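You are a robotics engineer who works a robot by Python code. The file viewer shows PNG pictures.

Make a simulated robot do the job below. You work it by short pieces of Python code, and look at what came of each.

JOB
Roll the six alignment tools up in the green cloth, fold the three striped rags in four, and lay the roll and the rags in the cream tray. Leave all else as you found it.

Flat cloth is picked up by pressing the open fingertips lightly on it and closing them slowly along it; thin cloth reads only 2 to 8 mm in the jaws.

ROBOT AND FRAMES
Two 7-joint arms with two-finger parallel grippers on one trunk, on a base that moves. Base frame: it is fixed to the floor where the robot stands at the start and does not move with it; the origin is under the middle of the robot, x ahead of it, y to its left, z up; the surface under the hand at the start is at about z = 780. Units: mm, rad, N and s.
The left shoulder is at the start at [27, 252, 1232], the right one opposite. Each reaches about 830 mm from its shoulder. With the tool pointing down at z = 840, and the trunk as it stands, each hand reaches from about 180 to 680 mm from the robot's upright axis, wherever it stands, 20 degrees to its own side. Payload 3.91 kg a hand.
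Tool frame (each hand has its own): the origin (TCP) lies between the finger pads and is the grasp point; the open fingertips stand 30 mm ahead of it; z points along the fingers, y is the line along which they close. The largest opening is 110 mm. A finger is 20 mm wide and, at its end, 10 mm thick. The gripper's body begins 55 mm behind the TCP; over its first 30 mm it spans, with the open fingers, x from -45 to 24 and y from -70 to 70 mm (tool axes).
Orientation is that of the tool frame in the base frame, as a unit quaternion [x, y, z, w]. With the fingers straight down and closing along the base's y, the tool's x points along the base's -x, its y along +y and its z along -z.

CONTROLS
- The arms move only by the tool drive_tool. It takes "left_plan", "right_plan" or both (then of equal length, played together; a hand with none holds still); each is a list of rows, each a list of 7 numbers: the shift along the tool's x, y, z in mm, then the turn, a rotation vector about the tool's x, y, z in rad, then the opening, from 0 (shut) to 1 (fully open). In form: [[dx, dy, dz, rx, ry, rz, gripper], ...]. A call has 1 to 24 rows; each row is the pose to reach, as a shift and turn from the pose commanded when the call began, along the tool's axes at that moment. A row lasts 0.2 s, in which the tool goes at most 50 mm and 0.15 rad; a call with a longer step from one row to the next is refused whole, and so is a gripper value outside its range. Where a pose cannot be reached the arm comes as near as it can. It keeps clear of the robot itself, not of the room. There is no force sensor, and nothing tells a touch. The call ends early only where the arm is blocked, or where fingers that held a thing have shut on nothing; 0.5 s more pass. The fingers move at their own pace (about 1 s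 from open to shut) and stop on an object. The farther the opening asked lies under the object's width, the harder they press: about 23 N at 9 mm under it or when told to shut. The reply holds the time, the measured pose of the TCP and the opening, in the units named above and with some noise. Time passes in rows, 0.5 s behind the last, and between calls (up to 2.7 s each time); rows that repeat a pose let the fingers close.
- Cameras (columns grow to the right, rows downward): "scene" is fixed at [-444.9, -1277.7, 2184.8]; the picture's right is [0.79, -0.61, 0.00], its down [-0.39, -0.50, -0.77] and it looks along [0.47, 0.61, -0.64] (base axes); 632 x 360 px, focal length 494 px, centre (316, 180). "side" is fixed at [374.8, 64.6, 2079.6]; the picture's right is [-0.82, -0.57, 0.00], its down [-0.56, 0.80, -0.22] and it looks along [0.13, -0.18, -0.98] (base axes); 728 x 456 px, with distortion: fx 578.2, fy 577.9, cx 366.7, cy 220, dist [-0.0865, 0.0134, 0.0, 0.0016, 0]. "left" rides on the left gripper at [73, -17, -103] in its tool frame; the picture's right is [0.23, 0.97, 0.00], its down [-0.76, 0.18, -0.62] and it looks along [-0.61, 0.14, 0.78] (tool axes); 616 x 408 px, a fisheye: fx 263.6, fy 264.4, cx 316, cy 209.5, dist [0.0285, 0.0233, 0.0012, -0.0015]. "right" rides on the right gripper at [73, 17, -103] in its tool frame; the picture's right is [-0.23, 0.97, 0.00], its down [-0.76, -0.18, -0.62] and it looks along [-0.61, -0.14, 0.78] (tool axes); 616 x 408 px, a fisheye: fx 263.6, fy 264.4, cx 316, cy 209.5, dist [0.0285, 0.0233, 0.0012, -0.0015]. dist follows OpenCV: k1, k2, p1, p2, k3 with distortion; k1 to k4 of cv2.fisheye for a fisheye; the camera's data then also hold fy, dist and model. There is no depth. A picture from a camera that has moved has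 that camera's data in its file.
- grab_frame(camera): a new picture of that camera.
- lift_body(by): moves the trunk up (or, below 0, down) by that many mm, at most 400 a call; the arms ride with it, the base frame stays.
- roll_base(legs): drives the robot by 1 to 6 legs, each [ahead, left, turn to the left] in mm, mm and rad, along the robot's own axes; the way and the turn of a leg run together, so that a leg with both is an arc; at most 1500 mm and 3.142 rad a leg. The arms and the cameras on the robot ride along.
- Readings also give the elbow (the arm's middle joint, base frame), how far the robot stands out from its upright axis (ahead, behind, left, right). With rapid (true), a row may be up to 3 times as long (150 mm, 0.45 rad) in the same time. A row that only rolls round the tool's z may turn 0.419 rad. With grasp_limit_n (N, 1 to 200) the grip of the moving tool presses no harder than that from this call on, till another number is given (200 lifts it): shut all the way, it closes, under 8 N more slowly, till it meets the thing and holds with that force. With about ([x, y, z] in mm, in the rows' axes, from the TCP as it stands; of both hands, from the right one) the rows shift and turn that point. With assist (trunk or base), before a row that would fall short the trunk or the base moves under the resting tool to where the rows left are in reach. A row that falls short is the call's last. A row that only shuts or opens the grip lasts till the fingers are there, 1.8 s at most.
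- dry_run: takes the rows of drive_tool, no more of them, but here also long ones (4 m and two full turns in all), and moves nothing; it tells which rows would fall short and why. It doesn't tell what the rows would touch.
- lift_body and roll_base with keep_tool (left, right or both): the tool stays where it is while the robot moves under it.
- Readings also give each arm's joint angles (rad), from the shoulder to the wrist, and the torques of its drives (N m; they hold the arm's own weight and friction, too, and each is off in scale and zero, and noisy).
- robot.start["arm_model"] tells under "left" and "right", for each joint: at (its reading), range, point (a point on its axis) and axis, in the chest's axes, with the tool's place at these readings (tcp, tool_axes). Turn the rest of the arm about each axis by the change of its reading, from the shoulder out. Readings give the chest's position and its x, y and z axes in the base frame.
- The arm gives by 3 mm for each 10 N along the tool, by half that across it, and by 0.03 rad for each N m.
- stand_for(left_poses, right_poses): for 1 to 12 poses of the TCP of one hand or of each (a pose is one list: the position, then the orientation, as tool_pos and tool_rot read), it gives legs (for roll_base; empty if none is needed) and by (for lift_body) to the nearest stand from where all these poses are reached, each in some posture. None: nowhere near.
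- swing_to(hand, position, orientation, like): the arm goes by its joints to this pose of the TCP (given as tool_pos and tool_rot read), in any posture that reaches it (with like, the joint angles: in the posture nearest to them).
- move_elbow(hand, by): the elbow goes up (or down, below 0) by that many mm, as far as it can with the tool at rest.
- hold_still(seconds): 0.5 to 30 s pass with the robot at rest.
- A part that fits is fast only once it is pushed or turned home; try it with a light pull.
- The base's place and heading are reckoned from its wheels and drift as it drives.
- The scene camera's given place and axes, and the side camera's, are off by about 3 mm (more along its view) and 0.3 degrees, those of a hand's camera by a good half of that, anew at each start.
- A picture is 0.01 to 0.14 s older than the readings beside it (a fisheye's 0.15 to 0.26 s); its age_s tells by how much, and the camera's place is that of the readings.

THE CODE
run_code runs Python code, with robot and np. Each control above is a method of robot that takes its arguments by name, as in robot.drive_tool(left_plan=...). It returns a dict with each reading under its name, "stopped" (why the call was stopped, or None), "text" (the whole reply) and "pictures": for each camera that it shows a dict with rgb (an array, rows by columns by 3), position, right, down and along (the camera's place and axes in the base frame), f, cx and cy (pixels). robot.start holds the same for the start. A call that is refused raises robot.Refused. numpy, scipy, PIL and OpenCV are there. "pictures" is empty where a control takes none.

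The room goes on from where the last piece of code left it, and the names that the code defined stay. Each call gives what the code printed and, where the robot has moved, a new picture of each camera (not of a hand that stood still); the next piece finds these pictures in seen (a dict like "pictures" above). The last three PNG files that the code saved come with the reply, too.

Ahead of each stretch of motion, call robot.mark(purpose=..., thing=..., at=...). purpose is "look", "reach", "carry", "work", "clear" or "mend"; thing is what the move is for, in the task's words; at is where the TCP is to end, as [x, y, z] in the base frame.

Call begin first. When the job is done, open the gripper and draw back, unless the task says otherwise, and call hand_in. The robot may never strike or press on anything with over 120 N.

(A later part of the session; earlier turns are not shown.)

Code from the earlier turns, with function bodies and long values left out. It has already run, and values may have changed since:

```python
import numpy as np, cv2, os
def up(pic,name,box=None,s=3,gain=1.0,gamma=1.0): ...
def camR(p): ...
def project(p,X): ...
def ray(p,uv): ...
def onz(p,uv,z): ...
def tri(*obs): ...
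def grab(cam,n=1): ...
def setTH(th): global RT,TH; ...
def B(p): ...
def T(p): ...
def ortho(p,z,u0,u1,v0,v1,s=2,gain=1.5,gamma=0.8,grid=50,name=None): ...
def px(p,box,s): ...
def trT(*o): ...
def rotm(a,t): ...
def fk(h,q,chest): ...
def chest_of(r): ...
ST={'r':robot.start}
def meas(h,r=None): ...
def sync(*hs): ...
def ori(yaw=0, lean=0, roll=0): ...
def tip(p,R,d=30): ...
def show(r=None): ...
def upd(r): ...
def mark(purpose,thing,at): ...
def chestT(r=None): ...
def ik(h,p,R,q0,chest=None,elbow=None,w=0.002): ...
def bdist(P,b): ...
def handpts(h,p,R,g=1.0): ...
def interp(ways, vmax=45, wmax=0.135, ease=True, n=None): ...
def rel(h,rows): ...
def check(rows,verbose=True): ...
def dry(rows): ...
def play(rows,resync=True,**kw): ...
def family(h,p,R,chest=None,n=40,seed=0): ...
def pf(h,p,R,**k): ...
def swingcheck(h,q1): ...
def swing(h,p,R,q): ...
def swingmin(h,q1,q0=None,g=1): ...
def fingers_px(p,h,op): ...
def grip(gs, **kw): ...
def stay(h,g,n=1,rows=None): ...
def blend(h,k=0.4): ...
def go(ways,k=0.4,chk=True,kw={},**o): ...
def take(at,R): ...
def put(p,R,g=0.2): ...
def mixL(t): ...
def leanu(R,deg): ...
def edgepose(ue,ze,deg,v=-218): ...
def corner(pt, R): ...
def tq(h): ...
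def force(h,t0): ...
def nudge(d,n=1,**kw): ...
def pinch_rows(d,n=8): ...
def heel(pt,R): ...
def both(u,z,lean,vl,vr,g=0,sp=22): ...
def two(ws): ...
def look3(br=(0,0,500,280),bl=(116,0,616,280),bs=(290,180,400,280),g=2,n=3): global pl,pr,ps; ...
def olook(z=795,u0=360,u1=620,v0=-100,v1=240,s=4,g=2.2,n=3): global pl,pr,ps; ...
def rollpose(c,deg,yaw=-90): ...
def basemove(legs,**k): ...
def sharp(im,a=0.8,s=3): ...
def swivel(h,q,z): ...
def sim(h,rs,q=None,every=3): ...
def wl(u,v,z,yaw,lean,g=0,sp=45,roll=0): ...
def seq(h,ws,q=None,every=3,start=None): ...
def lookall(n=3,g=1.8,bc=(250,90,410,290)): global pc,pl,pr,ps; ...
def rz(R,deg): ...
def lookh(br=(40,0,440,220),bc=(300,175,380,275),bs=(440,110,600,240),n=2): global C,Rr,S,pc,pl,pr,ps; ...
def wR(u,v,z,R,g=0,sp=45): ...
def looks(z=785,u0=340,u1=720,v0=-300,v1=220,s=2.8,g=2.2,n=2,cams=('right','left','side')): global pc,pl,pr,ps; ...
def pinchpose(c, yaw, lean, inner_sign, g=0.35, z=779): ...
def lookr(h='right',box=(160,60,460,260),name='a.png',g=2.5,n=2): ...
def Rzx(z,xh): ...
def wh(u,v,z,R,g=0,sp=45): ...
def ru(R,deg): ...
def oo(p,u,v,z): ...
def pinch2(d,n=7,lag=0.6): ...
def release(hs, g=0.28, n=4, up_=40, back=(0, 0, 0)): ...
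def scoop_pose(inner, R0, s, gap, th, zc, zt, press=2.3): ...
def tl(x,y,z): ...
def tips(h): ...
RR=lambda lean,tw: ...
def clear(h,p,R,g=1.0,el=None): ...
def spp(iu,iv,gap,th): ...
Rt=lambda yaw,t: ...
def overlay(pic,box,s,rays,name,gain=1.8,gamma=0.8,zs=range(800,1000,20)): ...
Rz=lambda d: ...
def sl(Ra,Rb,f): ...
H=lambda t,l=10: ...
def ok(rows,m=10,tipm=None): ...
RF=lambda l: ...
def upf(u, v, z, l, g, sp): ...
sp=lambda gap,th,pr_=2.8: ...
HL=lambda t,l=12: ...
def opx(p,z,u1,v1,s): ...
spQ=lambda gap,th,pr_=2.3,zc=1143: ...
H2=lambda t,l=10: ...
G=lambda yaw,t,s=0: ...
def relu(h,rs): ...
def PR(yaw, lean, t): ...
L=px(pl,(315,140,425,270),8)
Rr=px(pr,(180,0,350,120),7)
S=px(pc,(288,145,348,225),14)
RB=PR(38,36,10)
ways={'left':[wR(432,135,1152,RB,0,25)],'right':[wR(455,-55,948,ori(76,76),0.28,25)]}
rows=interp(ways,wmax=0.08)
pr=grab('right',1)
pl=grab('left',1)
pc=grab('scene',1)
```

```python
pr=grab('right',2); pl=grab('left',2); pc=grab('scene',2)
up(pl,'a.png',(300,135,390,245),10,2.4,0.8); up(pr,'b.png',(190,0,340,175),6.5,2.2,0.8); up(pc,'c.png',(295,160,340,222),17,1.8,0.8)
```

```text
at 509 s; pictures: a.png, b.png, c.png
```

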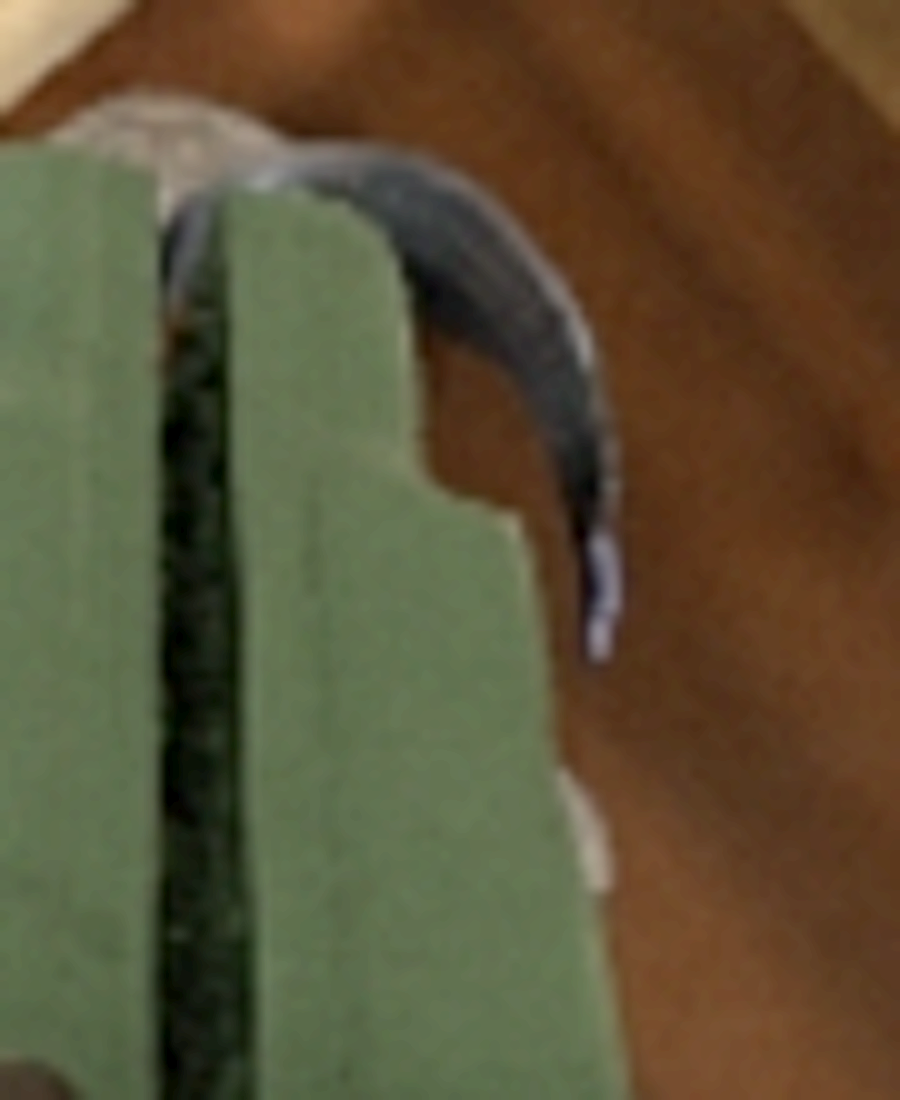

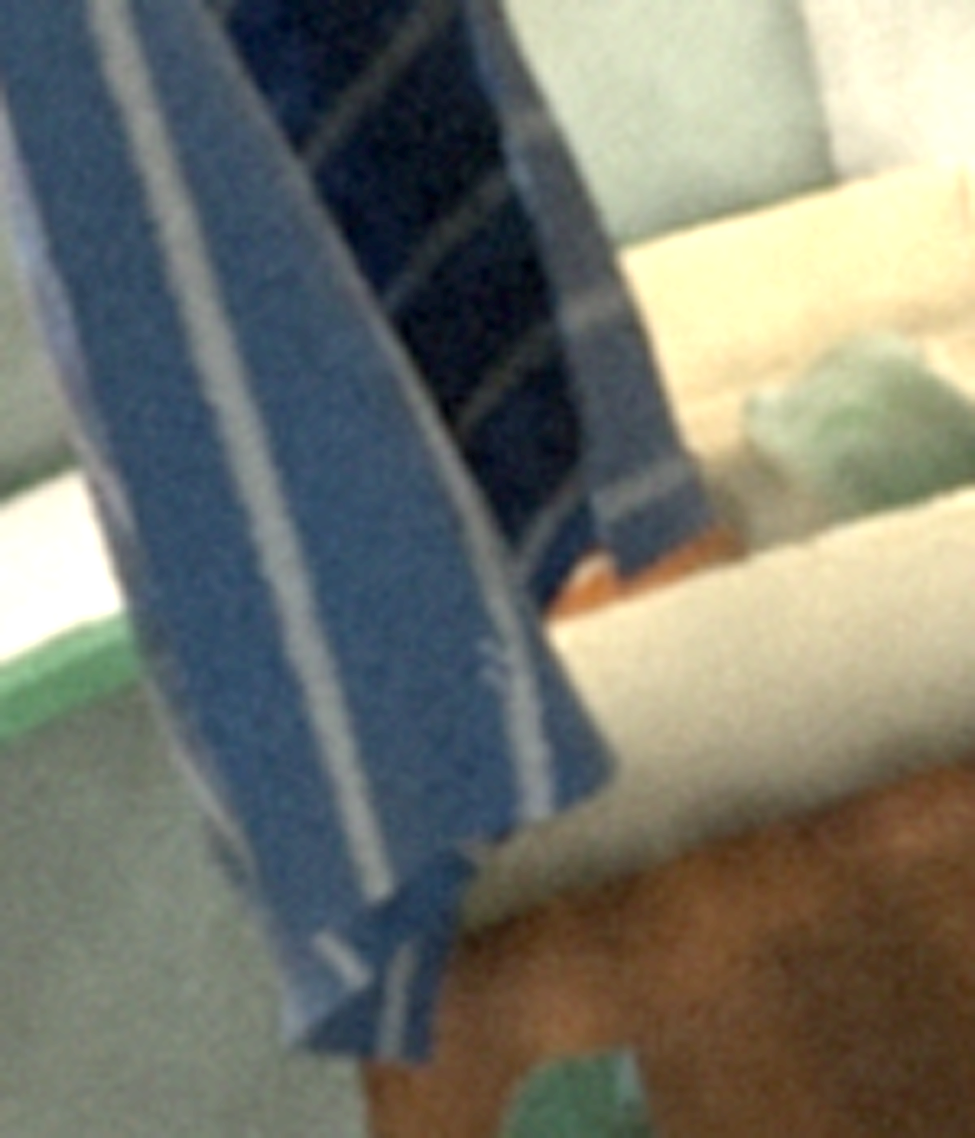

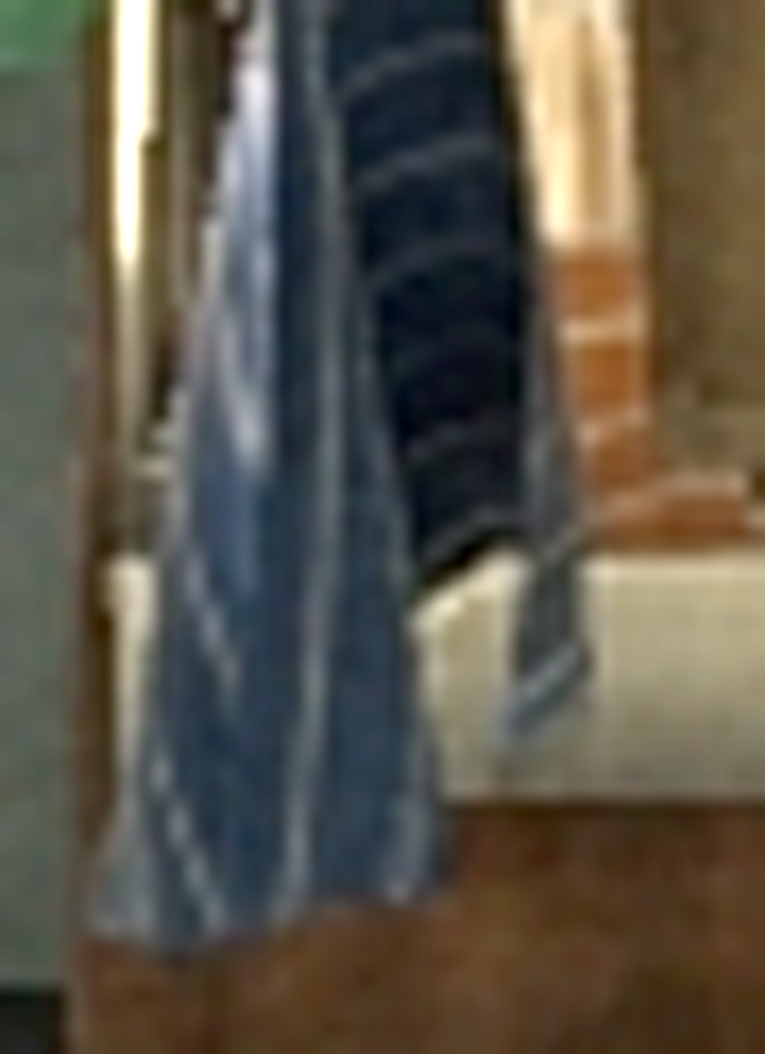

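```python
L=px(pl,(300,135,390,245),10); Rr=px(pr,(190,0,340,175),6.5); S=px(pc,(295,160,340,222),17)
print('D',trT(L(598,662),Rr(617,578),S(505,750)))
print(trT(L(598,662),Rr(617,578)))
print('edge s1',trT(Rr(595,505),S(512,712)))
print('bulge',trT(Rr(618,765),S(448,880)),trT(Rr(618,765),L(590,800)))
print('C',trT(Rr(375,900),S(290,925)), trT(Rr(290,1040),S(95,930)))
print([T(onz(*L(*q),925)).round() for q in ((598,662),(598,540),(570,450),(520,375),(430,320))])
print([T(onz(*L(*q),915)).round() for q in ((560,770),(600,830),(608,890))])
```

```text
D (array([460.3,  87.1, 934. ]), [[-0.1, -0.0], [-1.3, 0.0], [0.4, 0.1]])
(array([461. ,  86.9, 933.6]), [[0.3, -0.3], [-0.5, 0.2]])
edge s1 (array([461. ,  85.6, 947.3]), [[-0.8, 0.2], [0.2, 0.0]])
bulge (array([448.7,  70.9, 910.7]), [[-2.4, 0.9], [0.7, 0.0]]) (array([449.8,  70.6, 910.8]), [[-1.3, 0.6], [0.7, -0.7]])
C (array([410.8,  50.3, 917. ]), [[0.1, -0.1], [-0.0, 0.0]]) (array([367.3, 129.6, 843.3]), [[-0.4, 1.4], [0.3, -0.4]])
[array([461.,  86., 925.]), array([473.,  99., 925.]), array([479., 112., 925.]), array([480., 125., 925.]), array([476., 139., 925.])]
[array([448.,  77., 915.]), array([446.,  67., 915.]), array([441.,  59., 915.])]
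at 509 s; pictures: none, as the robot has not moved
```

```python
sync()
RC=ori(95,82); d=RC[:,2]; tg=np.array([468.5,111,941.])
ways={'right':[wR(*(tg-95*d),RC,0.27,30),wR(*(tg-45*d),RC,0.27,18)]}
rows=interp(ways); ok(rows,tipm=20)
mark('reach','blue rag: second corner',tip(tg,RC))
play(rows)
pr=grab('right',2); pl=grab('left',2); pc=grab('scene',2)
up(pl,'a.png',(290,125,440,275),7,2.4,0.8); up(pr,'b.png',(200,10,420,230),5,2.2,0.8); up(pc,'c.png',(295,160,350,230),15,1.8,0.8)
```

```text
right 7 rows ikerr 0.0 {'shelf': 48, 'lip': 48} q [ 1.44  0.43 -1.38  1.56 -0.66  0.57 -1.46] el [ 327. -410. 1009.]
right at [476.1  36.6 951.8] err [ 1.1 -0.5  0.4] ang 0.008 open 30.1 el [ 326. -409. 1008.]
at 511 s; pictures: scene, right, side, a.png, b.png, c.png
```

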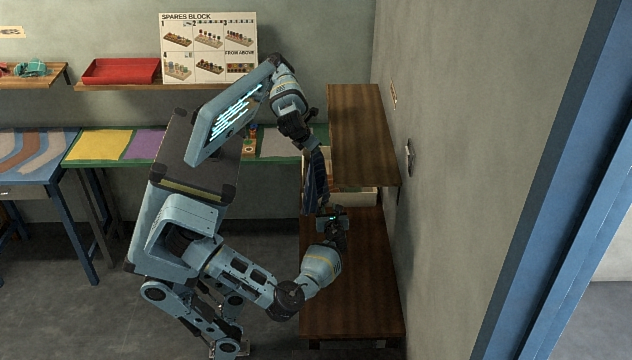

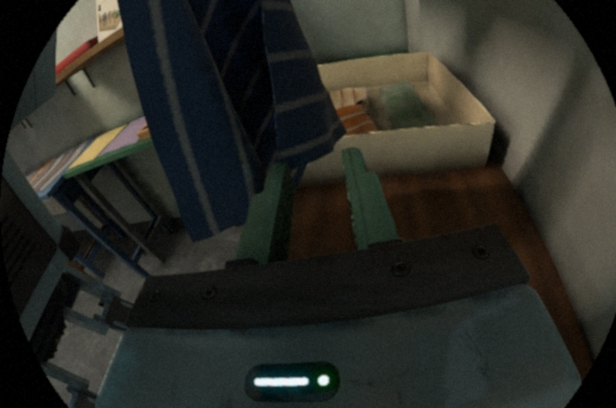

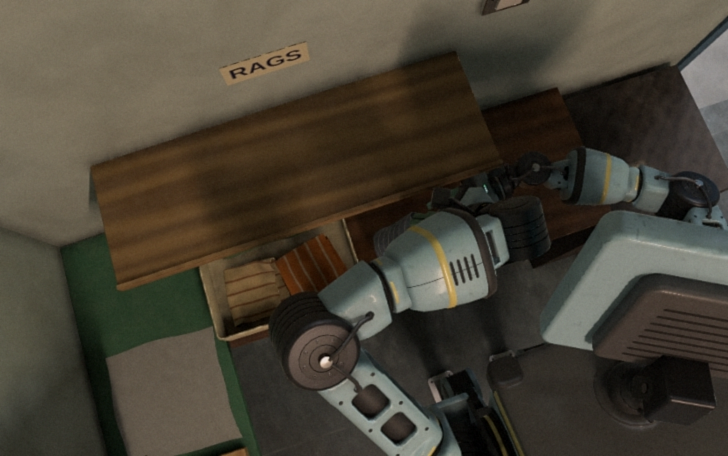

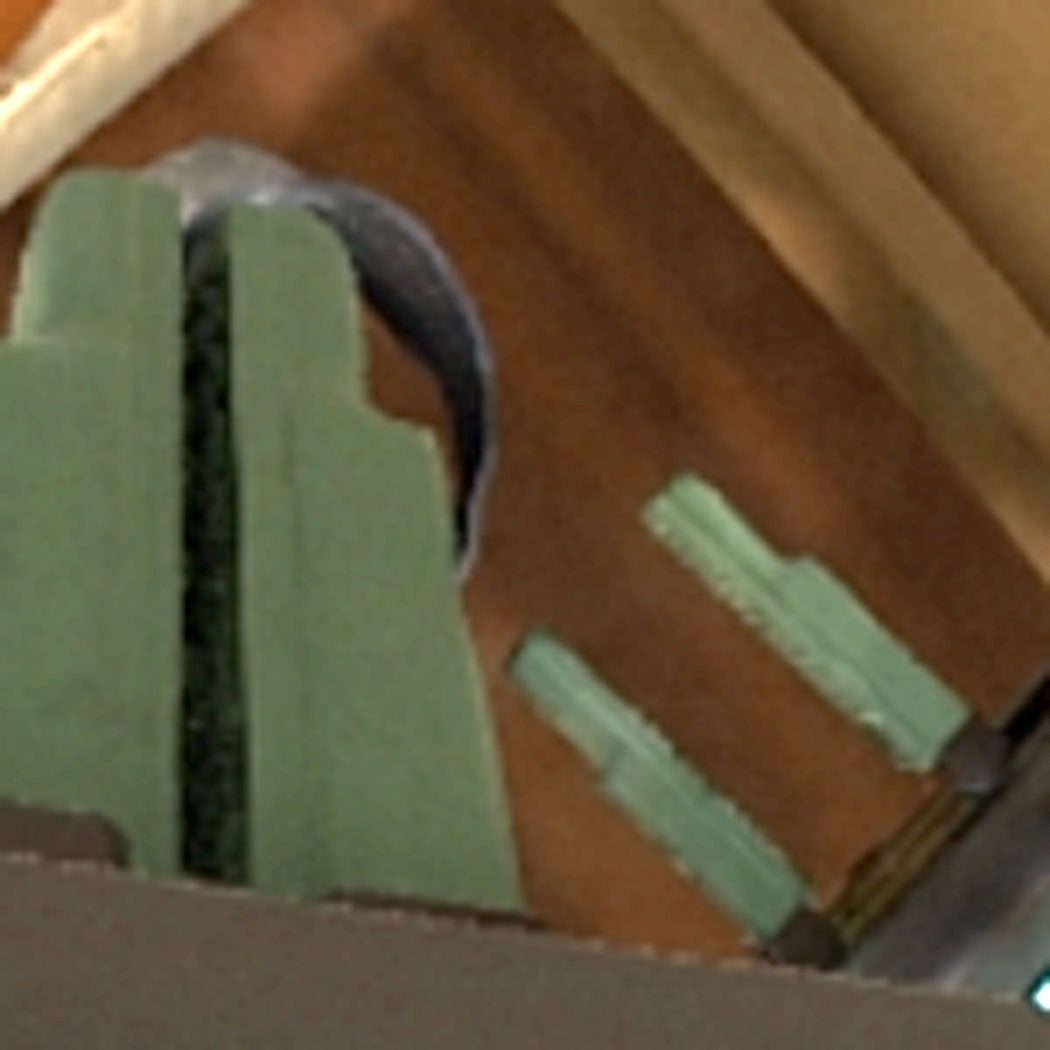

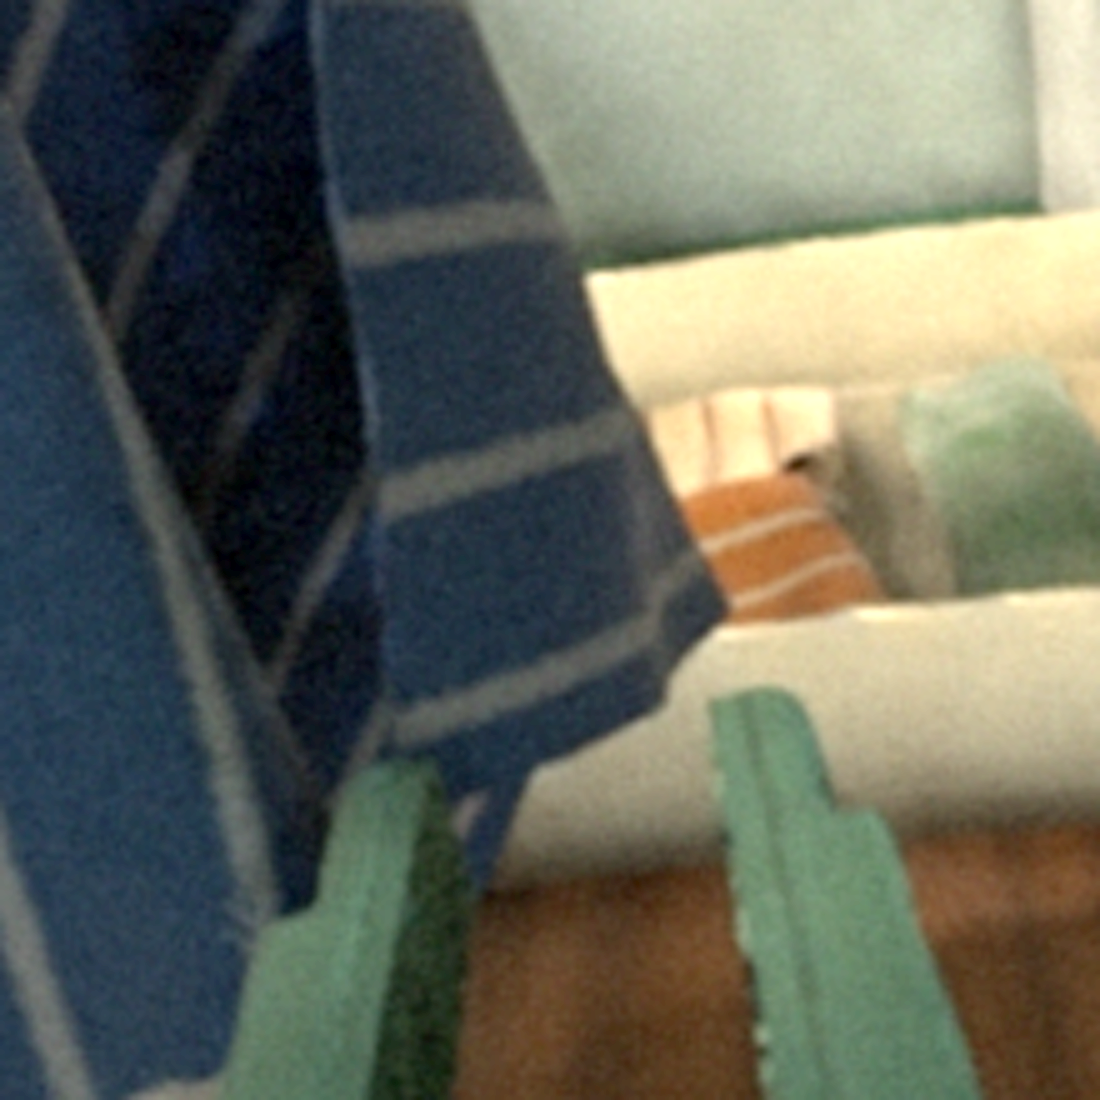

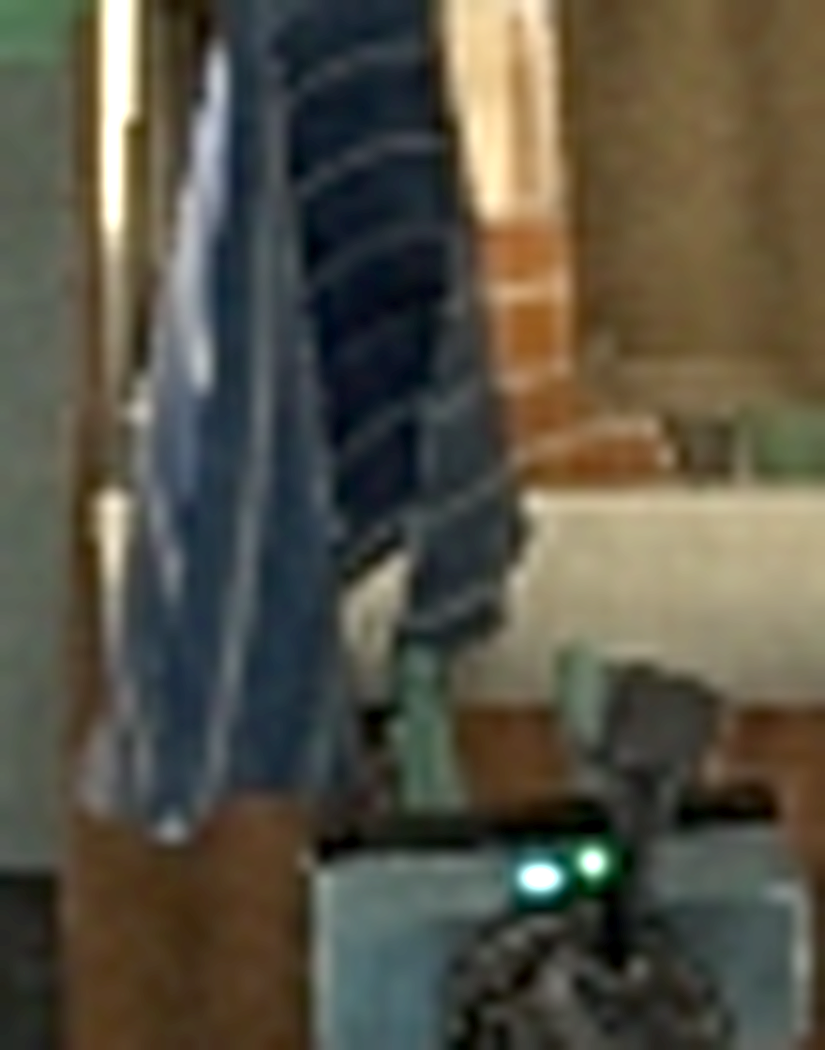

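```python
ims=[]
for i in range(6):
    robot.hold_still(seconds=0.5)
    a_=grab('right',1); b_=grab('left',1)
    ims.append(np.vstack([a_['rgb'][60:200,240:380],b_['rgb'][130:270,300:440]]))
up(np.hstack(ims),'a.png',None,1.8,2.4,0.8); print(ST['r']['time_s'])
```

```text
510.5
at 516 s; pictures: scene, side, a.png
```

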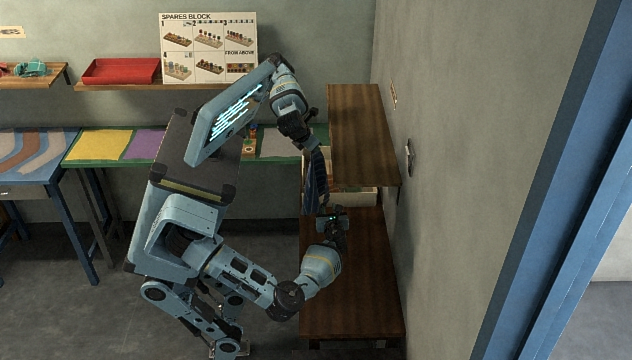

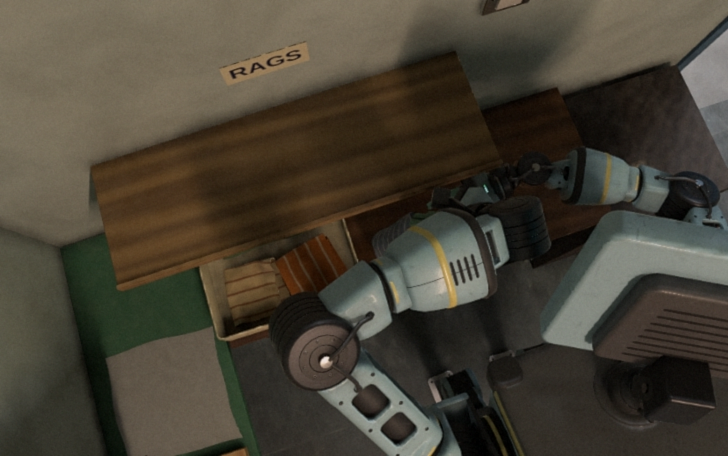

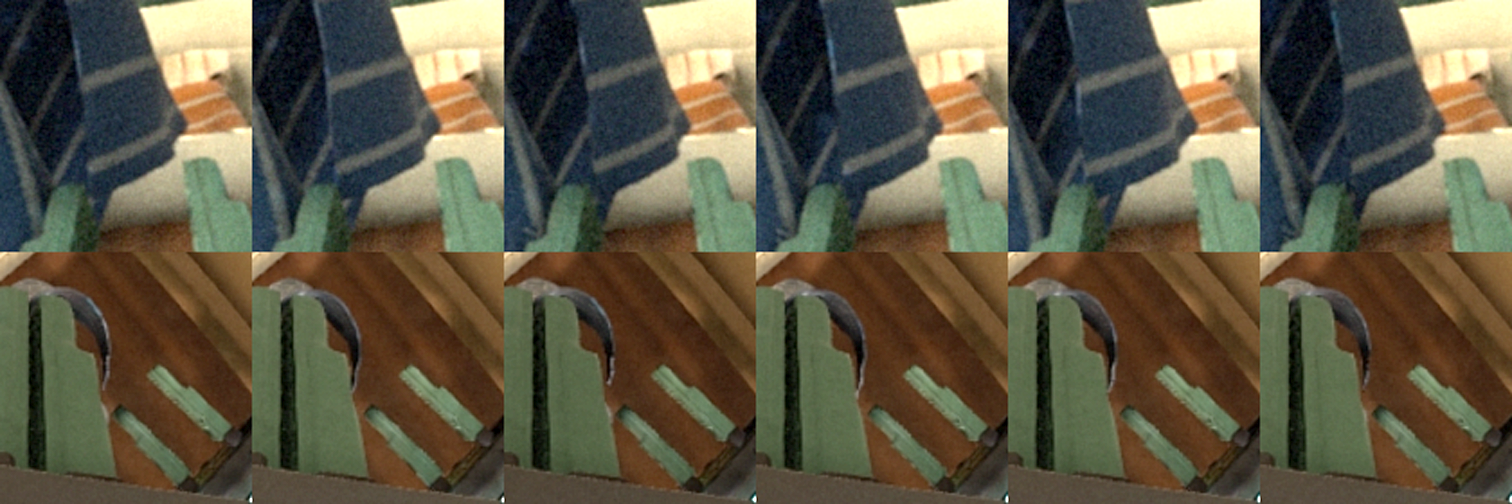

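```python
pr=grab('right',3); pl=grab('left',3); pc=grab('scene',3)
ortho(pl,938,400,530,0,170,s=7,gain=2.4,grid=20,name='a.png'); up(pr,'b.png',(200,10,420,260),4.5,2.4,0.8); up(pc,'c.png',(295,160,350,230),15,1.8,0.8)
```

```text
at 516 s; pictures: a.png, b.png, c.png
```

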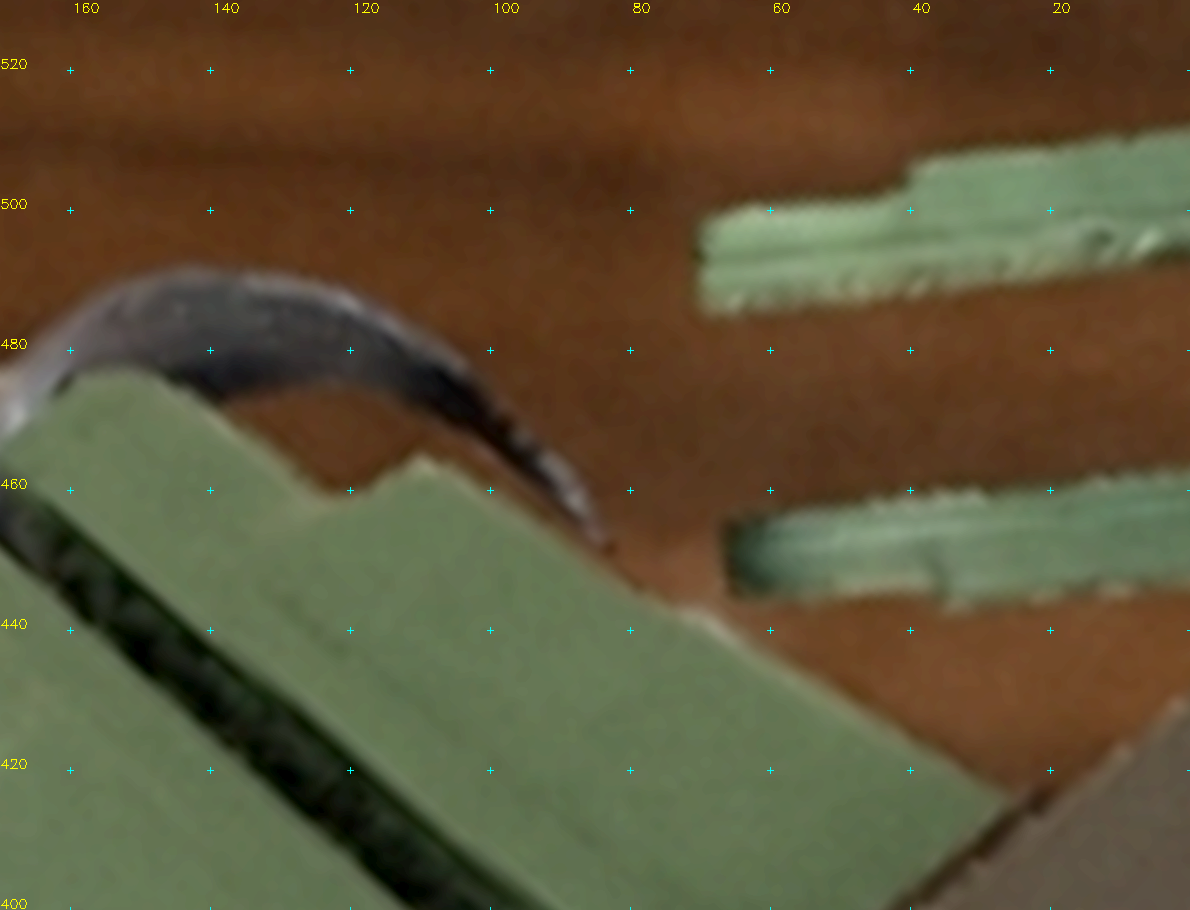

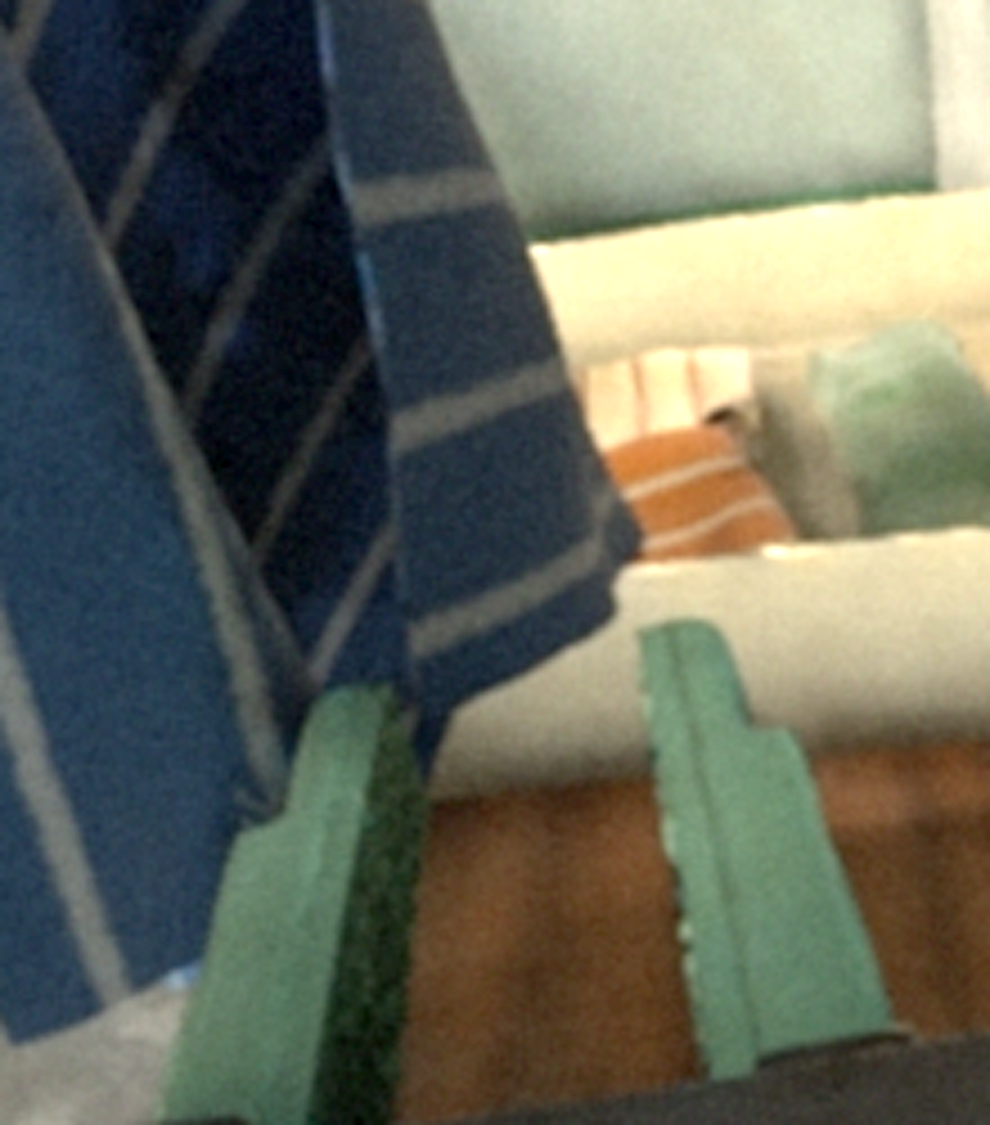

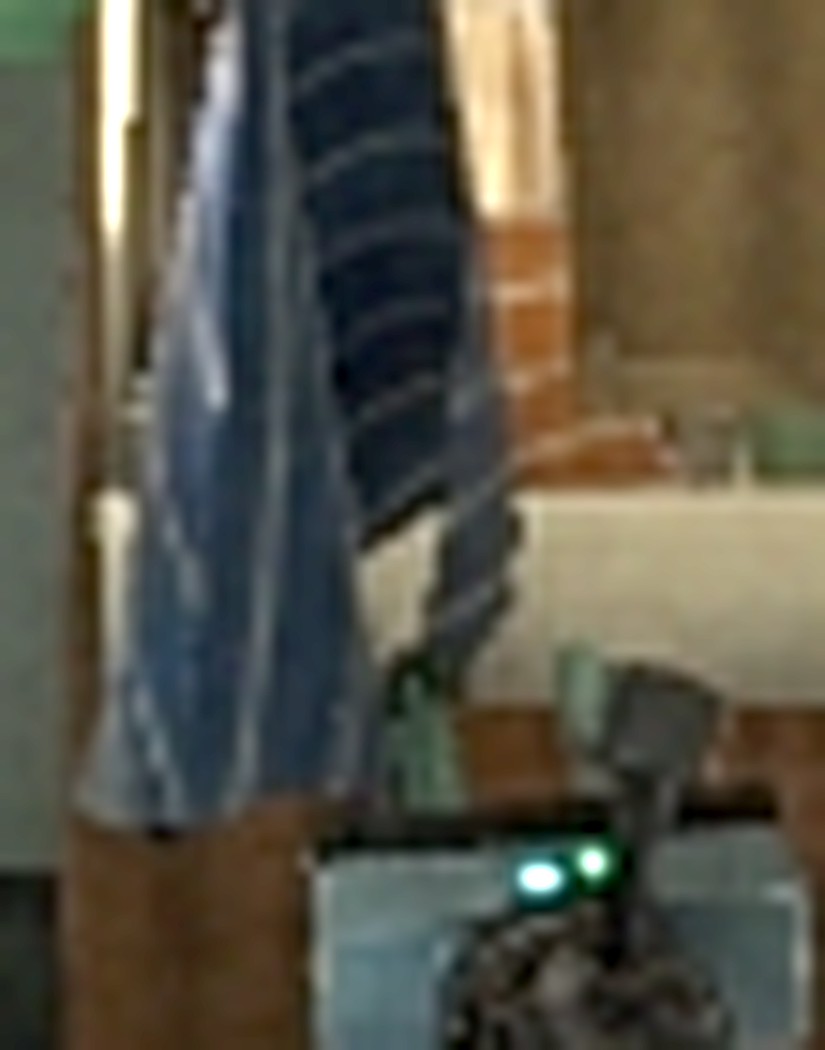

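```python
sync()
RC=ori(89,83)
ways={'right':[wR(464.5,70,946,ori(92,82),0.34,6),wR(464,86,944,RC,0.34,9),wR(464.5,104,942,RC,0.34,9)]}
rows=interp(ways); ok(rows,tipm=20)
mark('reach','blue rag: second corner',rows['right'][-1][0])
play(rows)
pr=grab('right',1); pl=grab('left',1); pc=grab('scene',1)
ortho(pl,938,400,530,0,170,s=7,gain=2.4,grid=20,name='a.png'); up(pr,'b.png',(200,10,420,260),4.5,2.4,0.8); up(pc,'c.png',(295,160,350,230),15,1.8,0.8)
```

```text
right 7 rows ikerr 0.0 {'shelf': 47, 'lip': 47} q [ 1.42  0.37 -1.43  1.61 -0.74  0.35 -1.38] el [ 328. -391. 1000.]
right at [463.4  75.  945.9] err [-0.6  0.8  0.2] ang 0.007 open 37.1 el [ 327. -391.  998.]
at 519 s; pictures: scene, right, side, a.png, b.png, c.png
```

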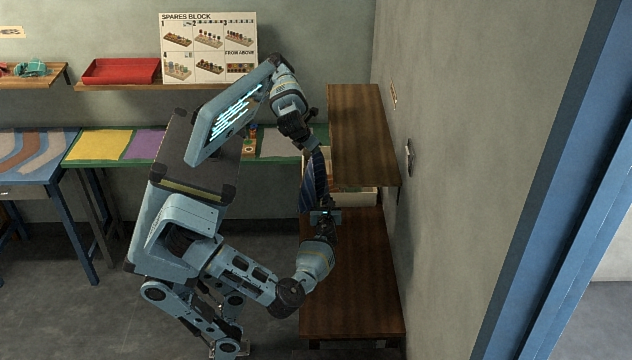

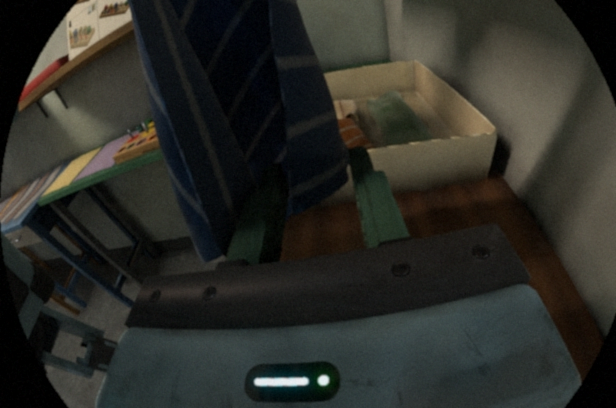

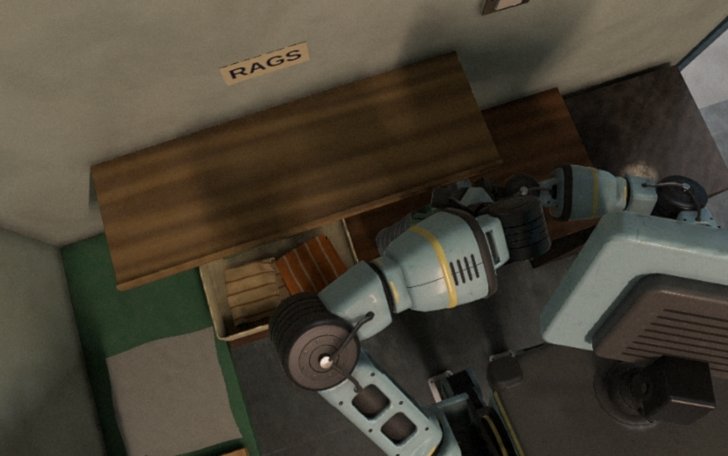

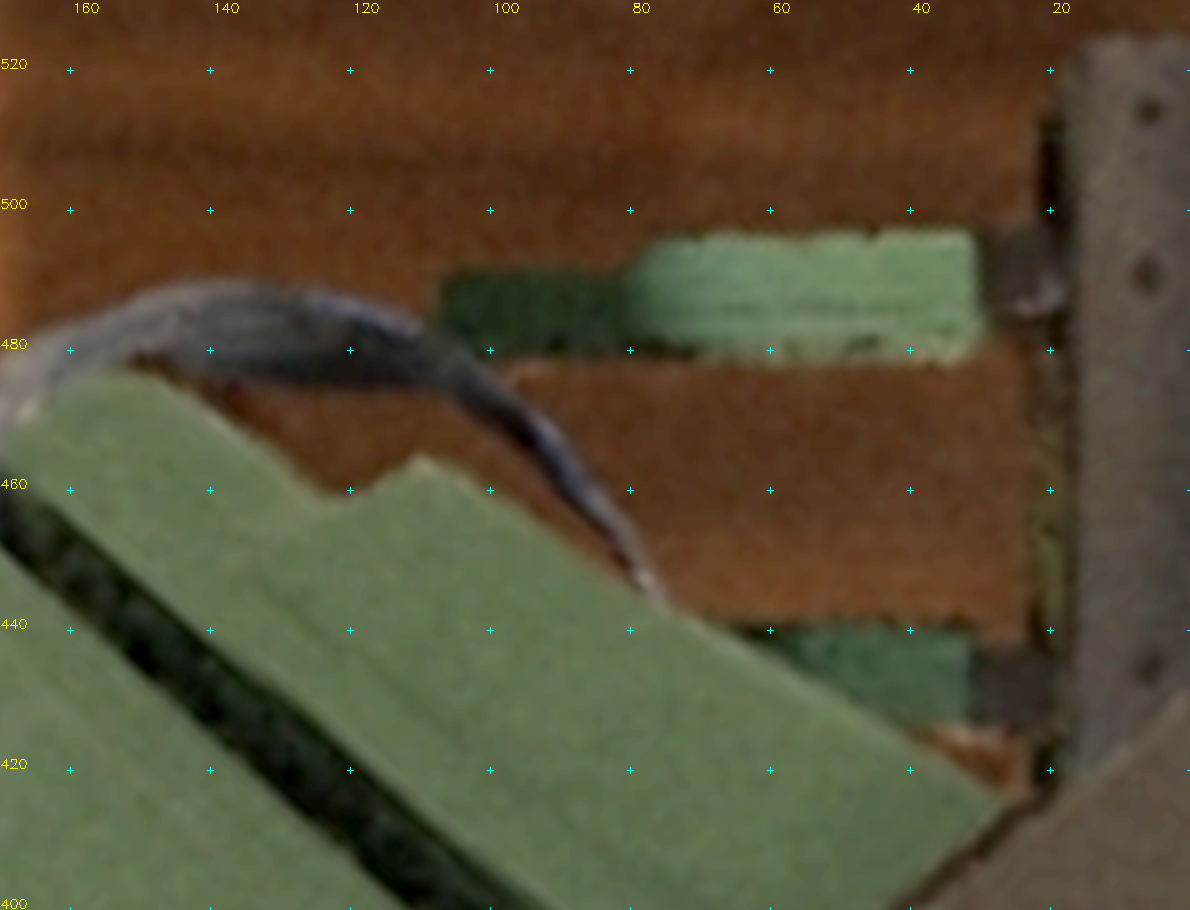

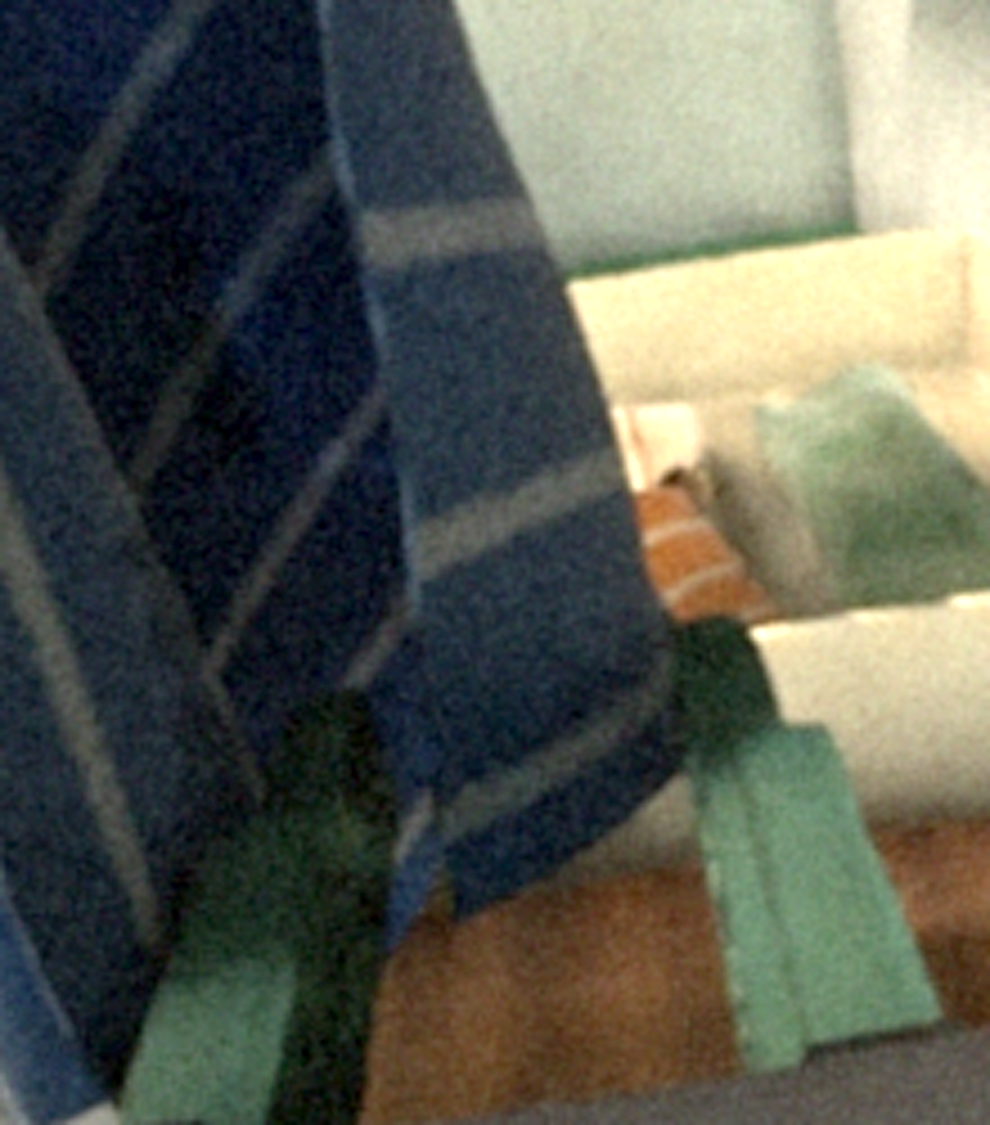

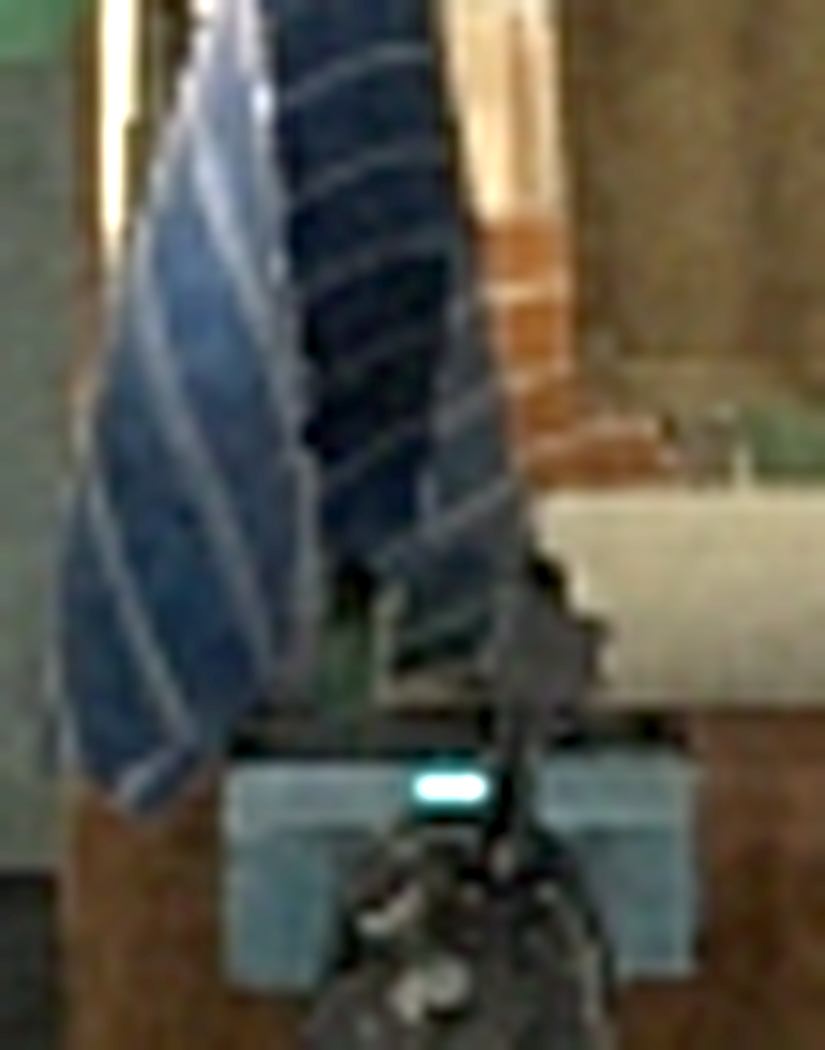

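```python
Rr=px(pr,(200,10,420,260),4.5); L0=opx(pl,938,530,170,7)
X,e=trT(Rr(457,922),L0(662,600)); p,R=meas('right'); print(X,e,(R.T@(X-p)).round(1))
zt=float(np.clip(X[2]+7,936,944))
rs=[wR(465.5,100,(942+zt)/2,ori(82,83),0.31)[:3],wR(466.5,96,zt,ori(75,83),0.26)[:3],wR(467,94,zt,ori(71,83),0.19)[:3],wR(467,94,zt,ori(70,83),0.12)[:3],wR(467,94,zt,ori(70,83),0.05)[:3],wR(467,94,zt,ori(70,83),0)[:3],wR(467,94,zt,ori(70,83),0)[:3]]
rows={'right':rs}; ok(rows,tipm=20)
mark('work','blue rag: clamp the second corner',rs[-1][0])
play(rows)
pr=grab('right',1); pl=grab('left',1); pc=grab('scene',1)
ortho(pl,938,400,530,0,170,s=7,gain=2.4,grid=20,name='a.png'); up(pr,'b.png',(200,10,420,260),4.5,2.4,0.8); up(pc,'c.png',(290,160,350,230),15,1.8,0.8)
```

```text
[448.7  75.9 931.6] [[-7.3, 3.2], [1.6, -2.5]] [-14.1 -14.8   2.4]
right 7 rows ikerr 0.0 {'shelf': 58, 'lip': 58} q [ 1.58  0.42 -1.73  1.84 -0.71 -0.28 -1.27] el [ 343. -407. 1040.]
right at [456.9  65.2 940.9] err [ 0.1 -0.9 -1.4] ang 0.006 open 1.9 el [ 342. -407. 1037.]
at 523 s; pictures: scene, right, side, a.png, b.png, c.png
```

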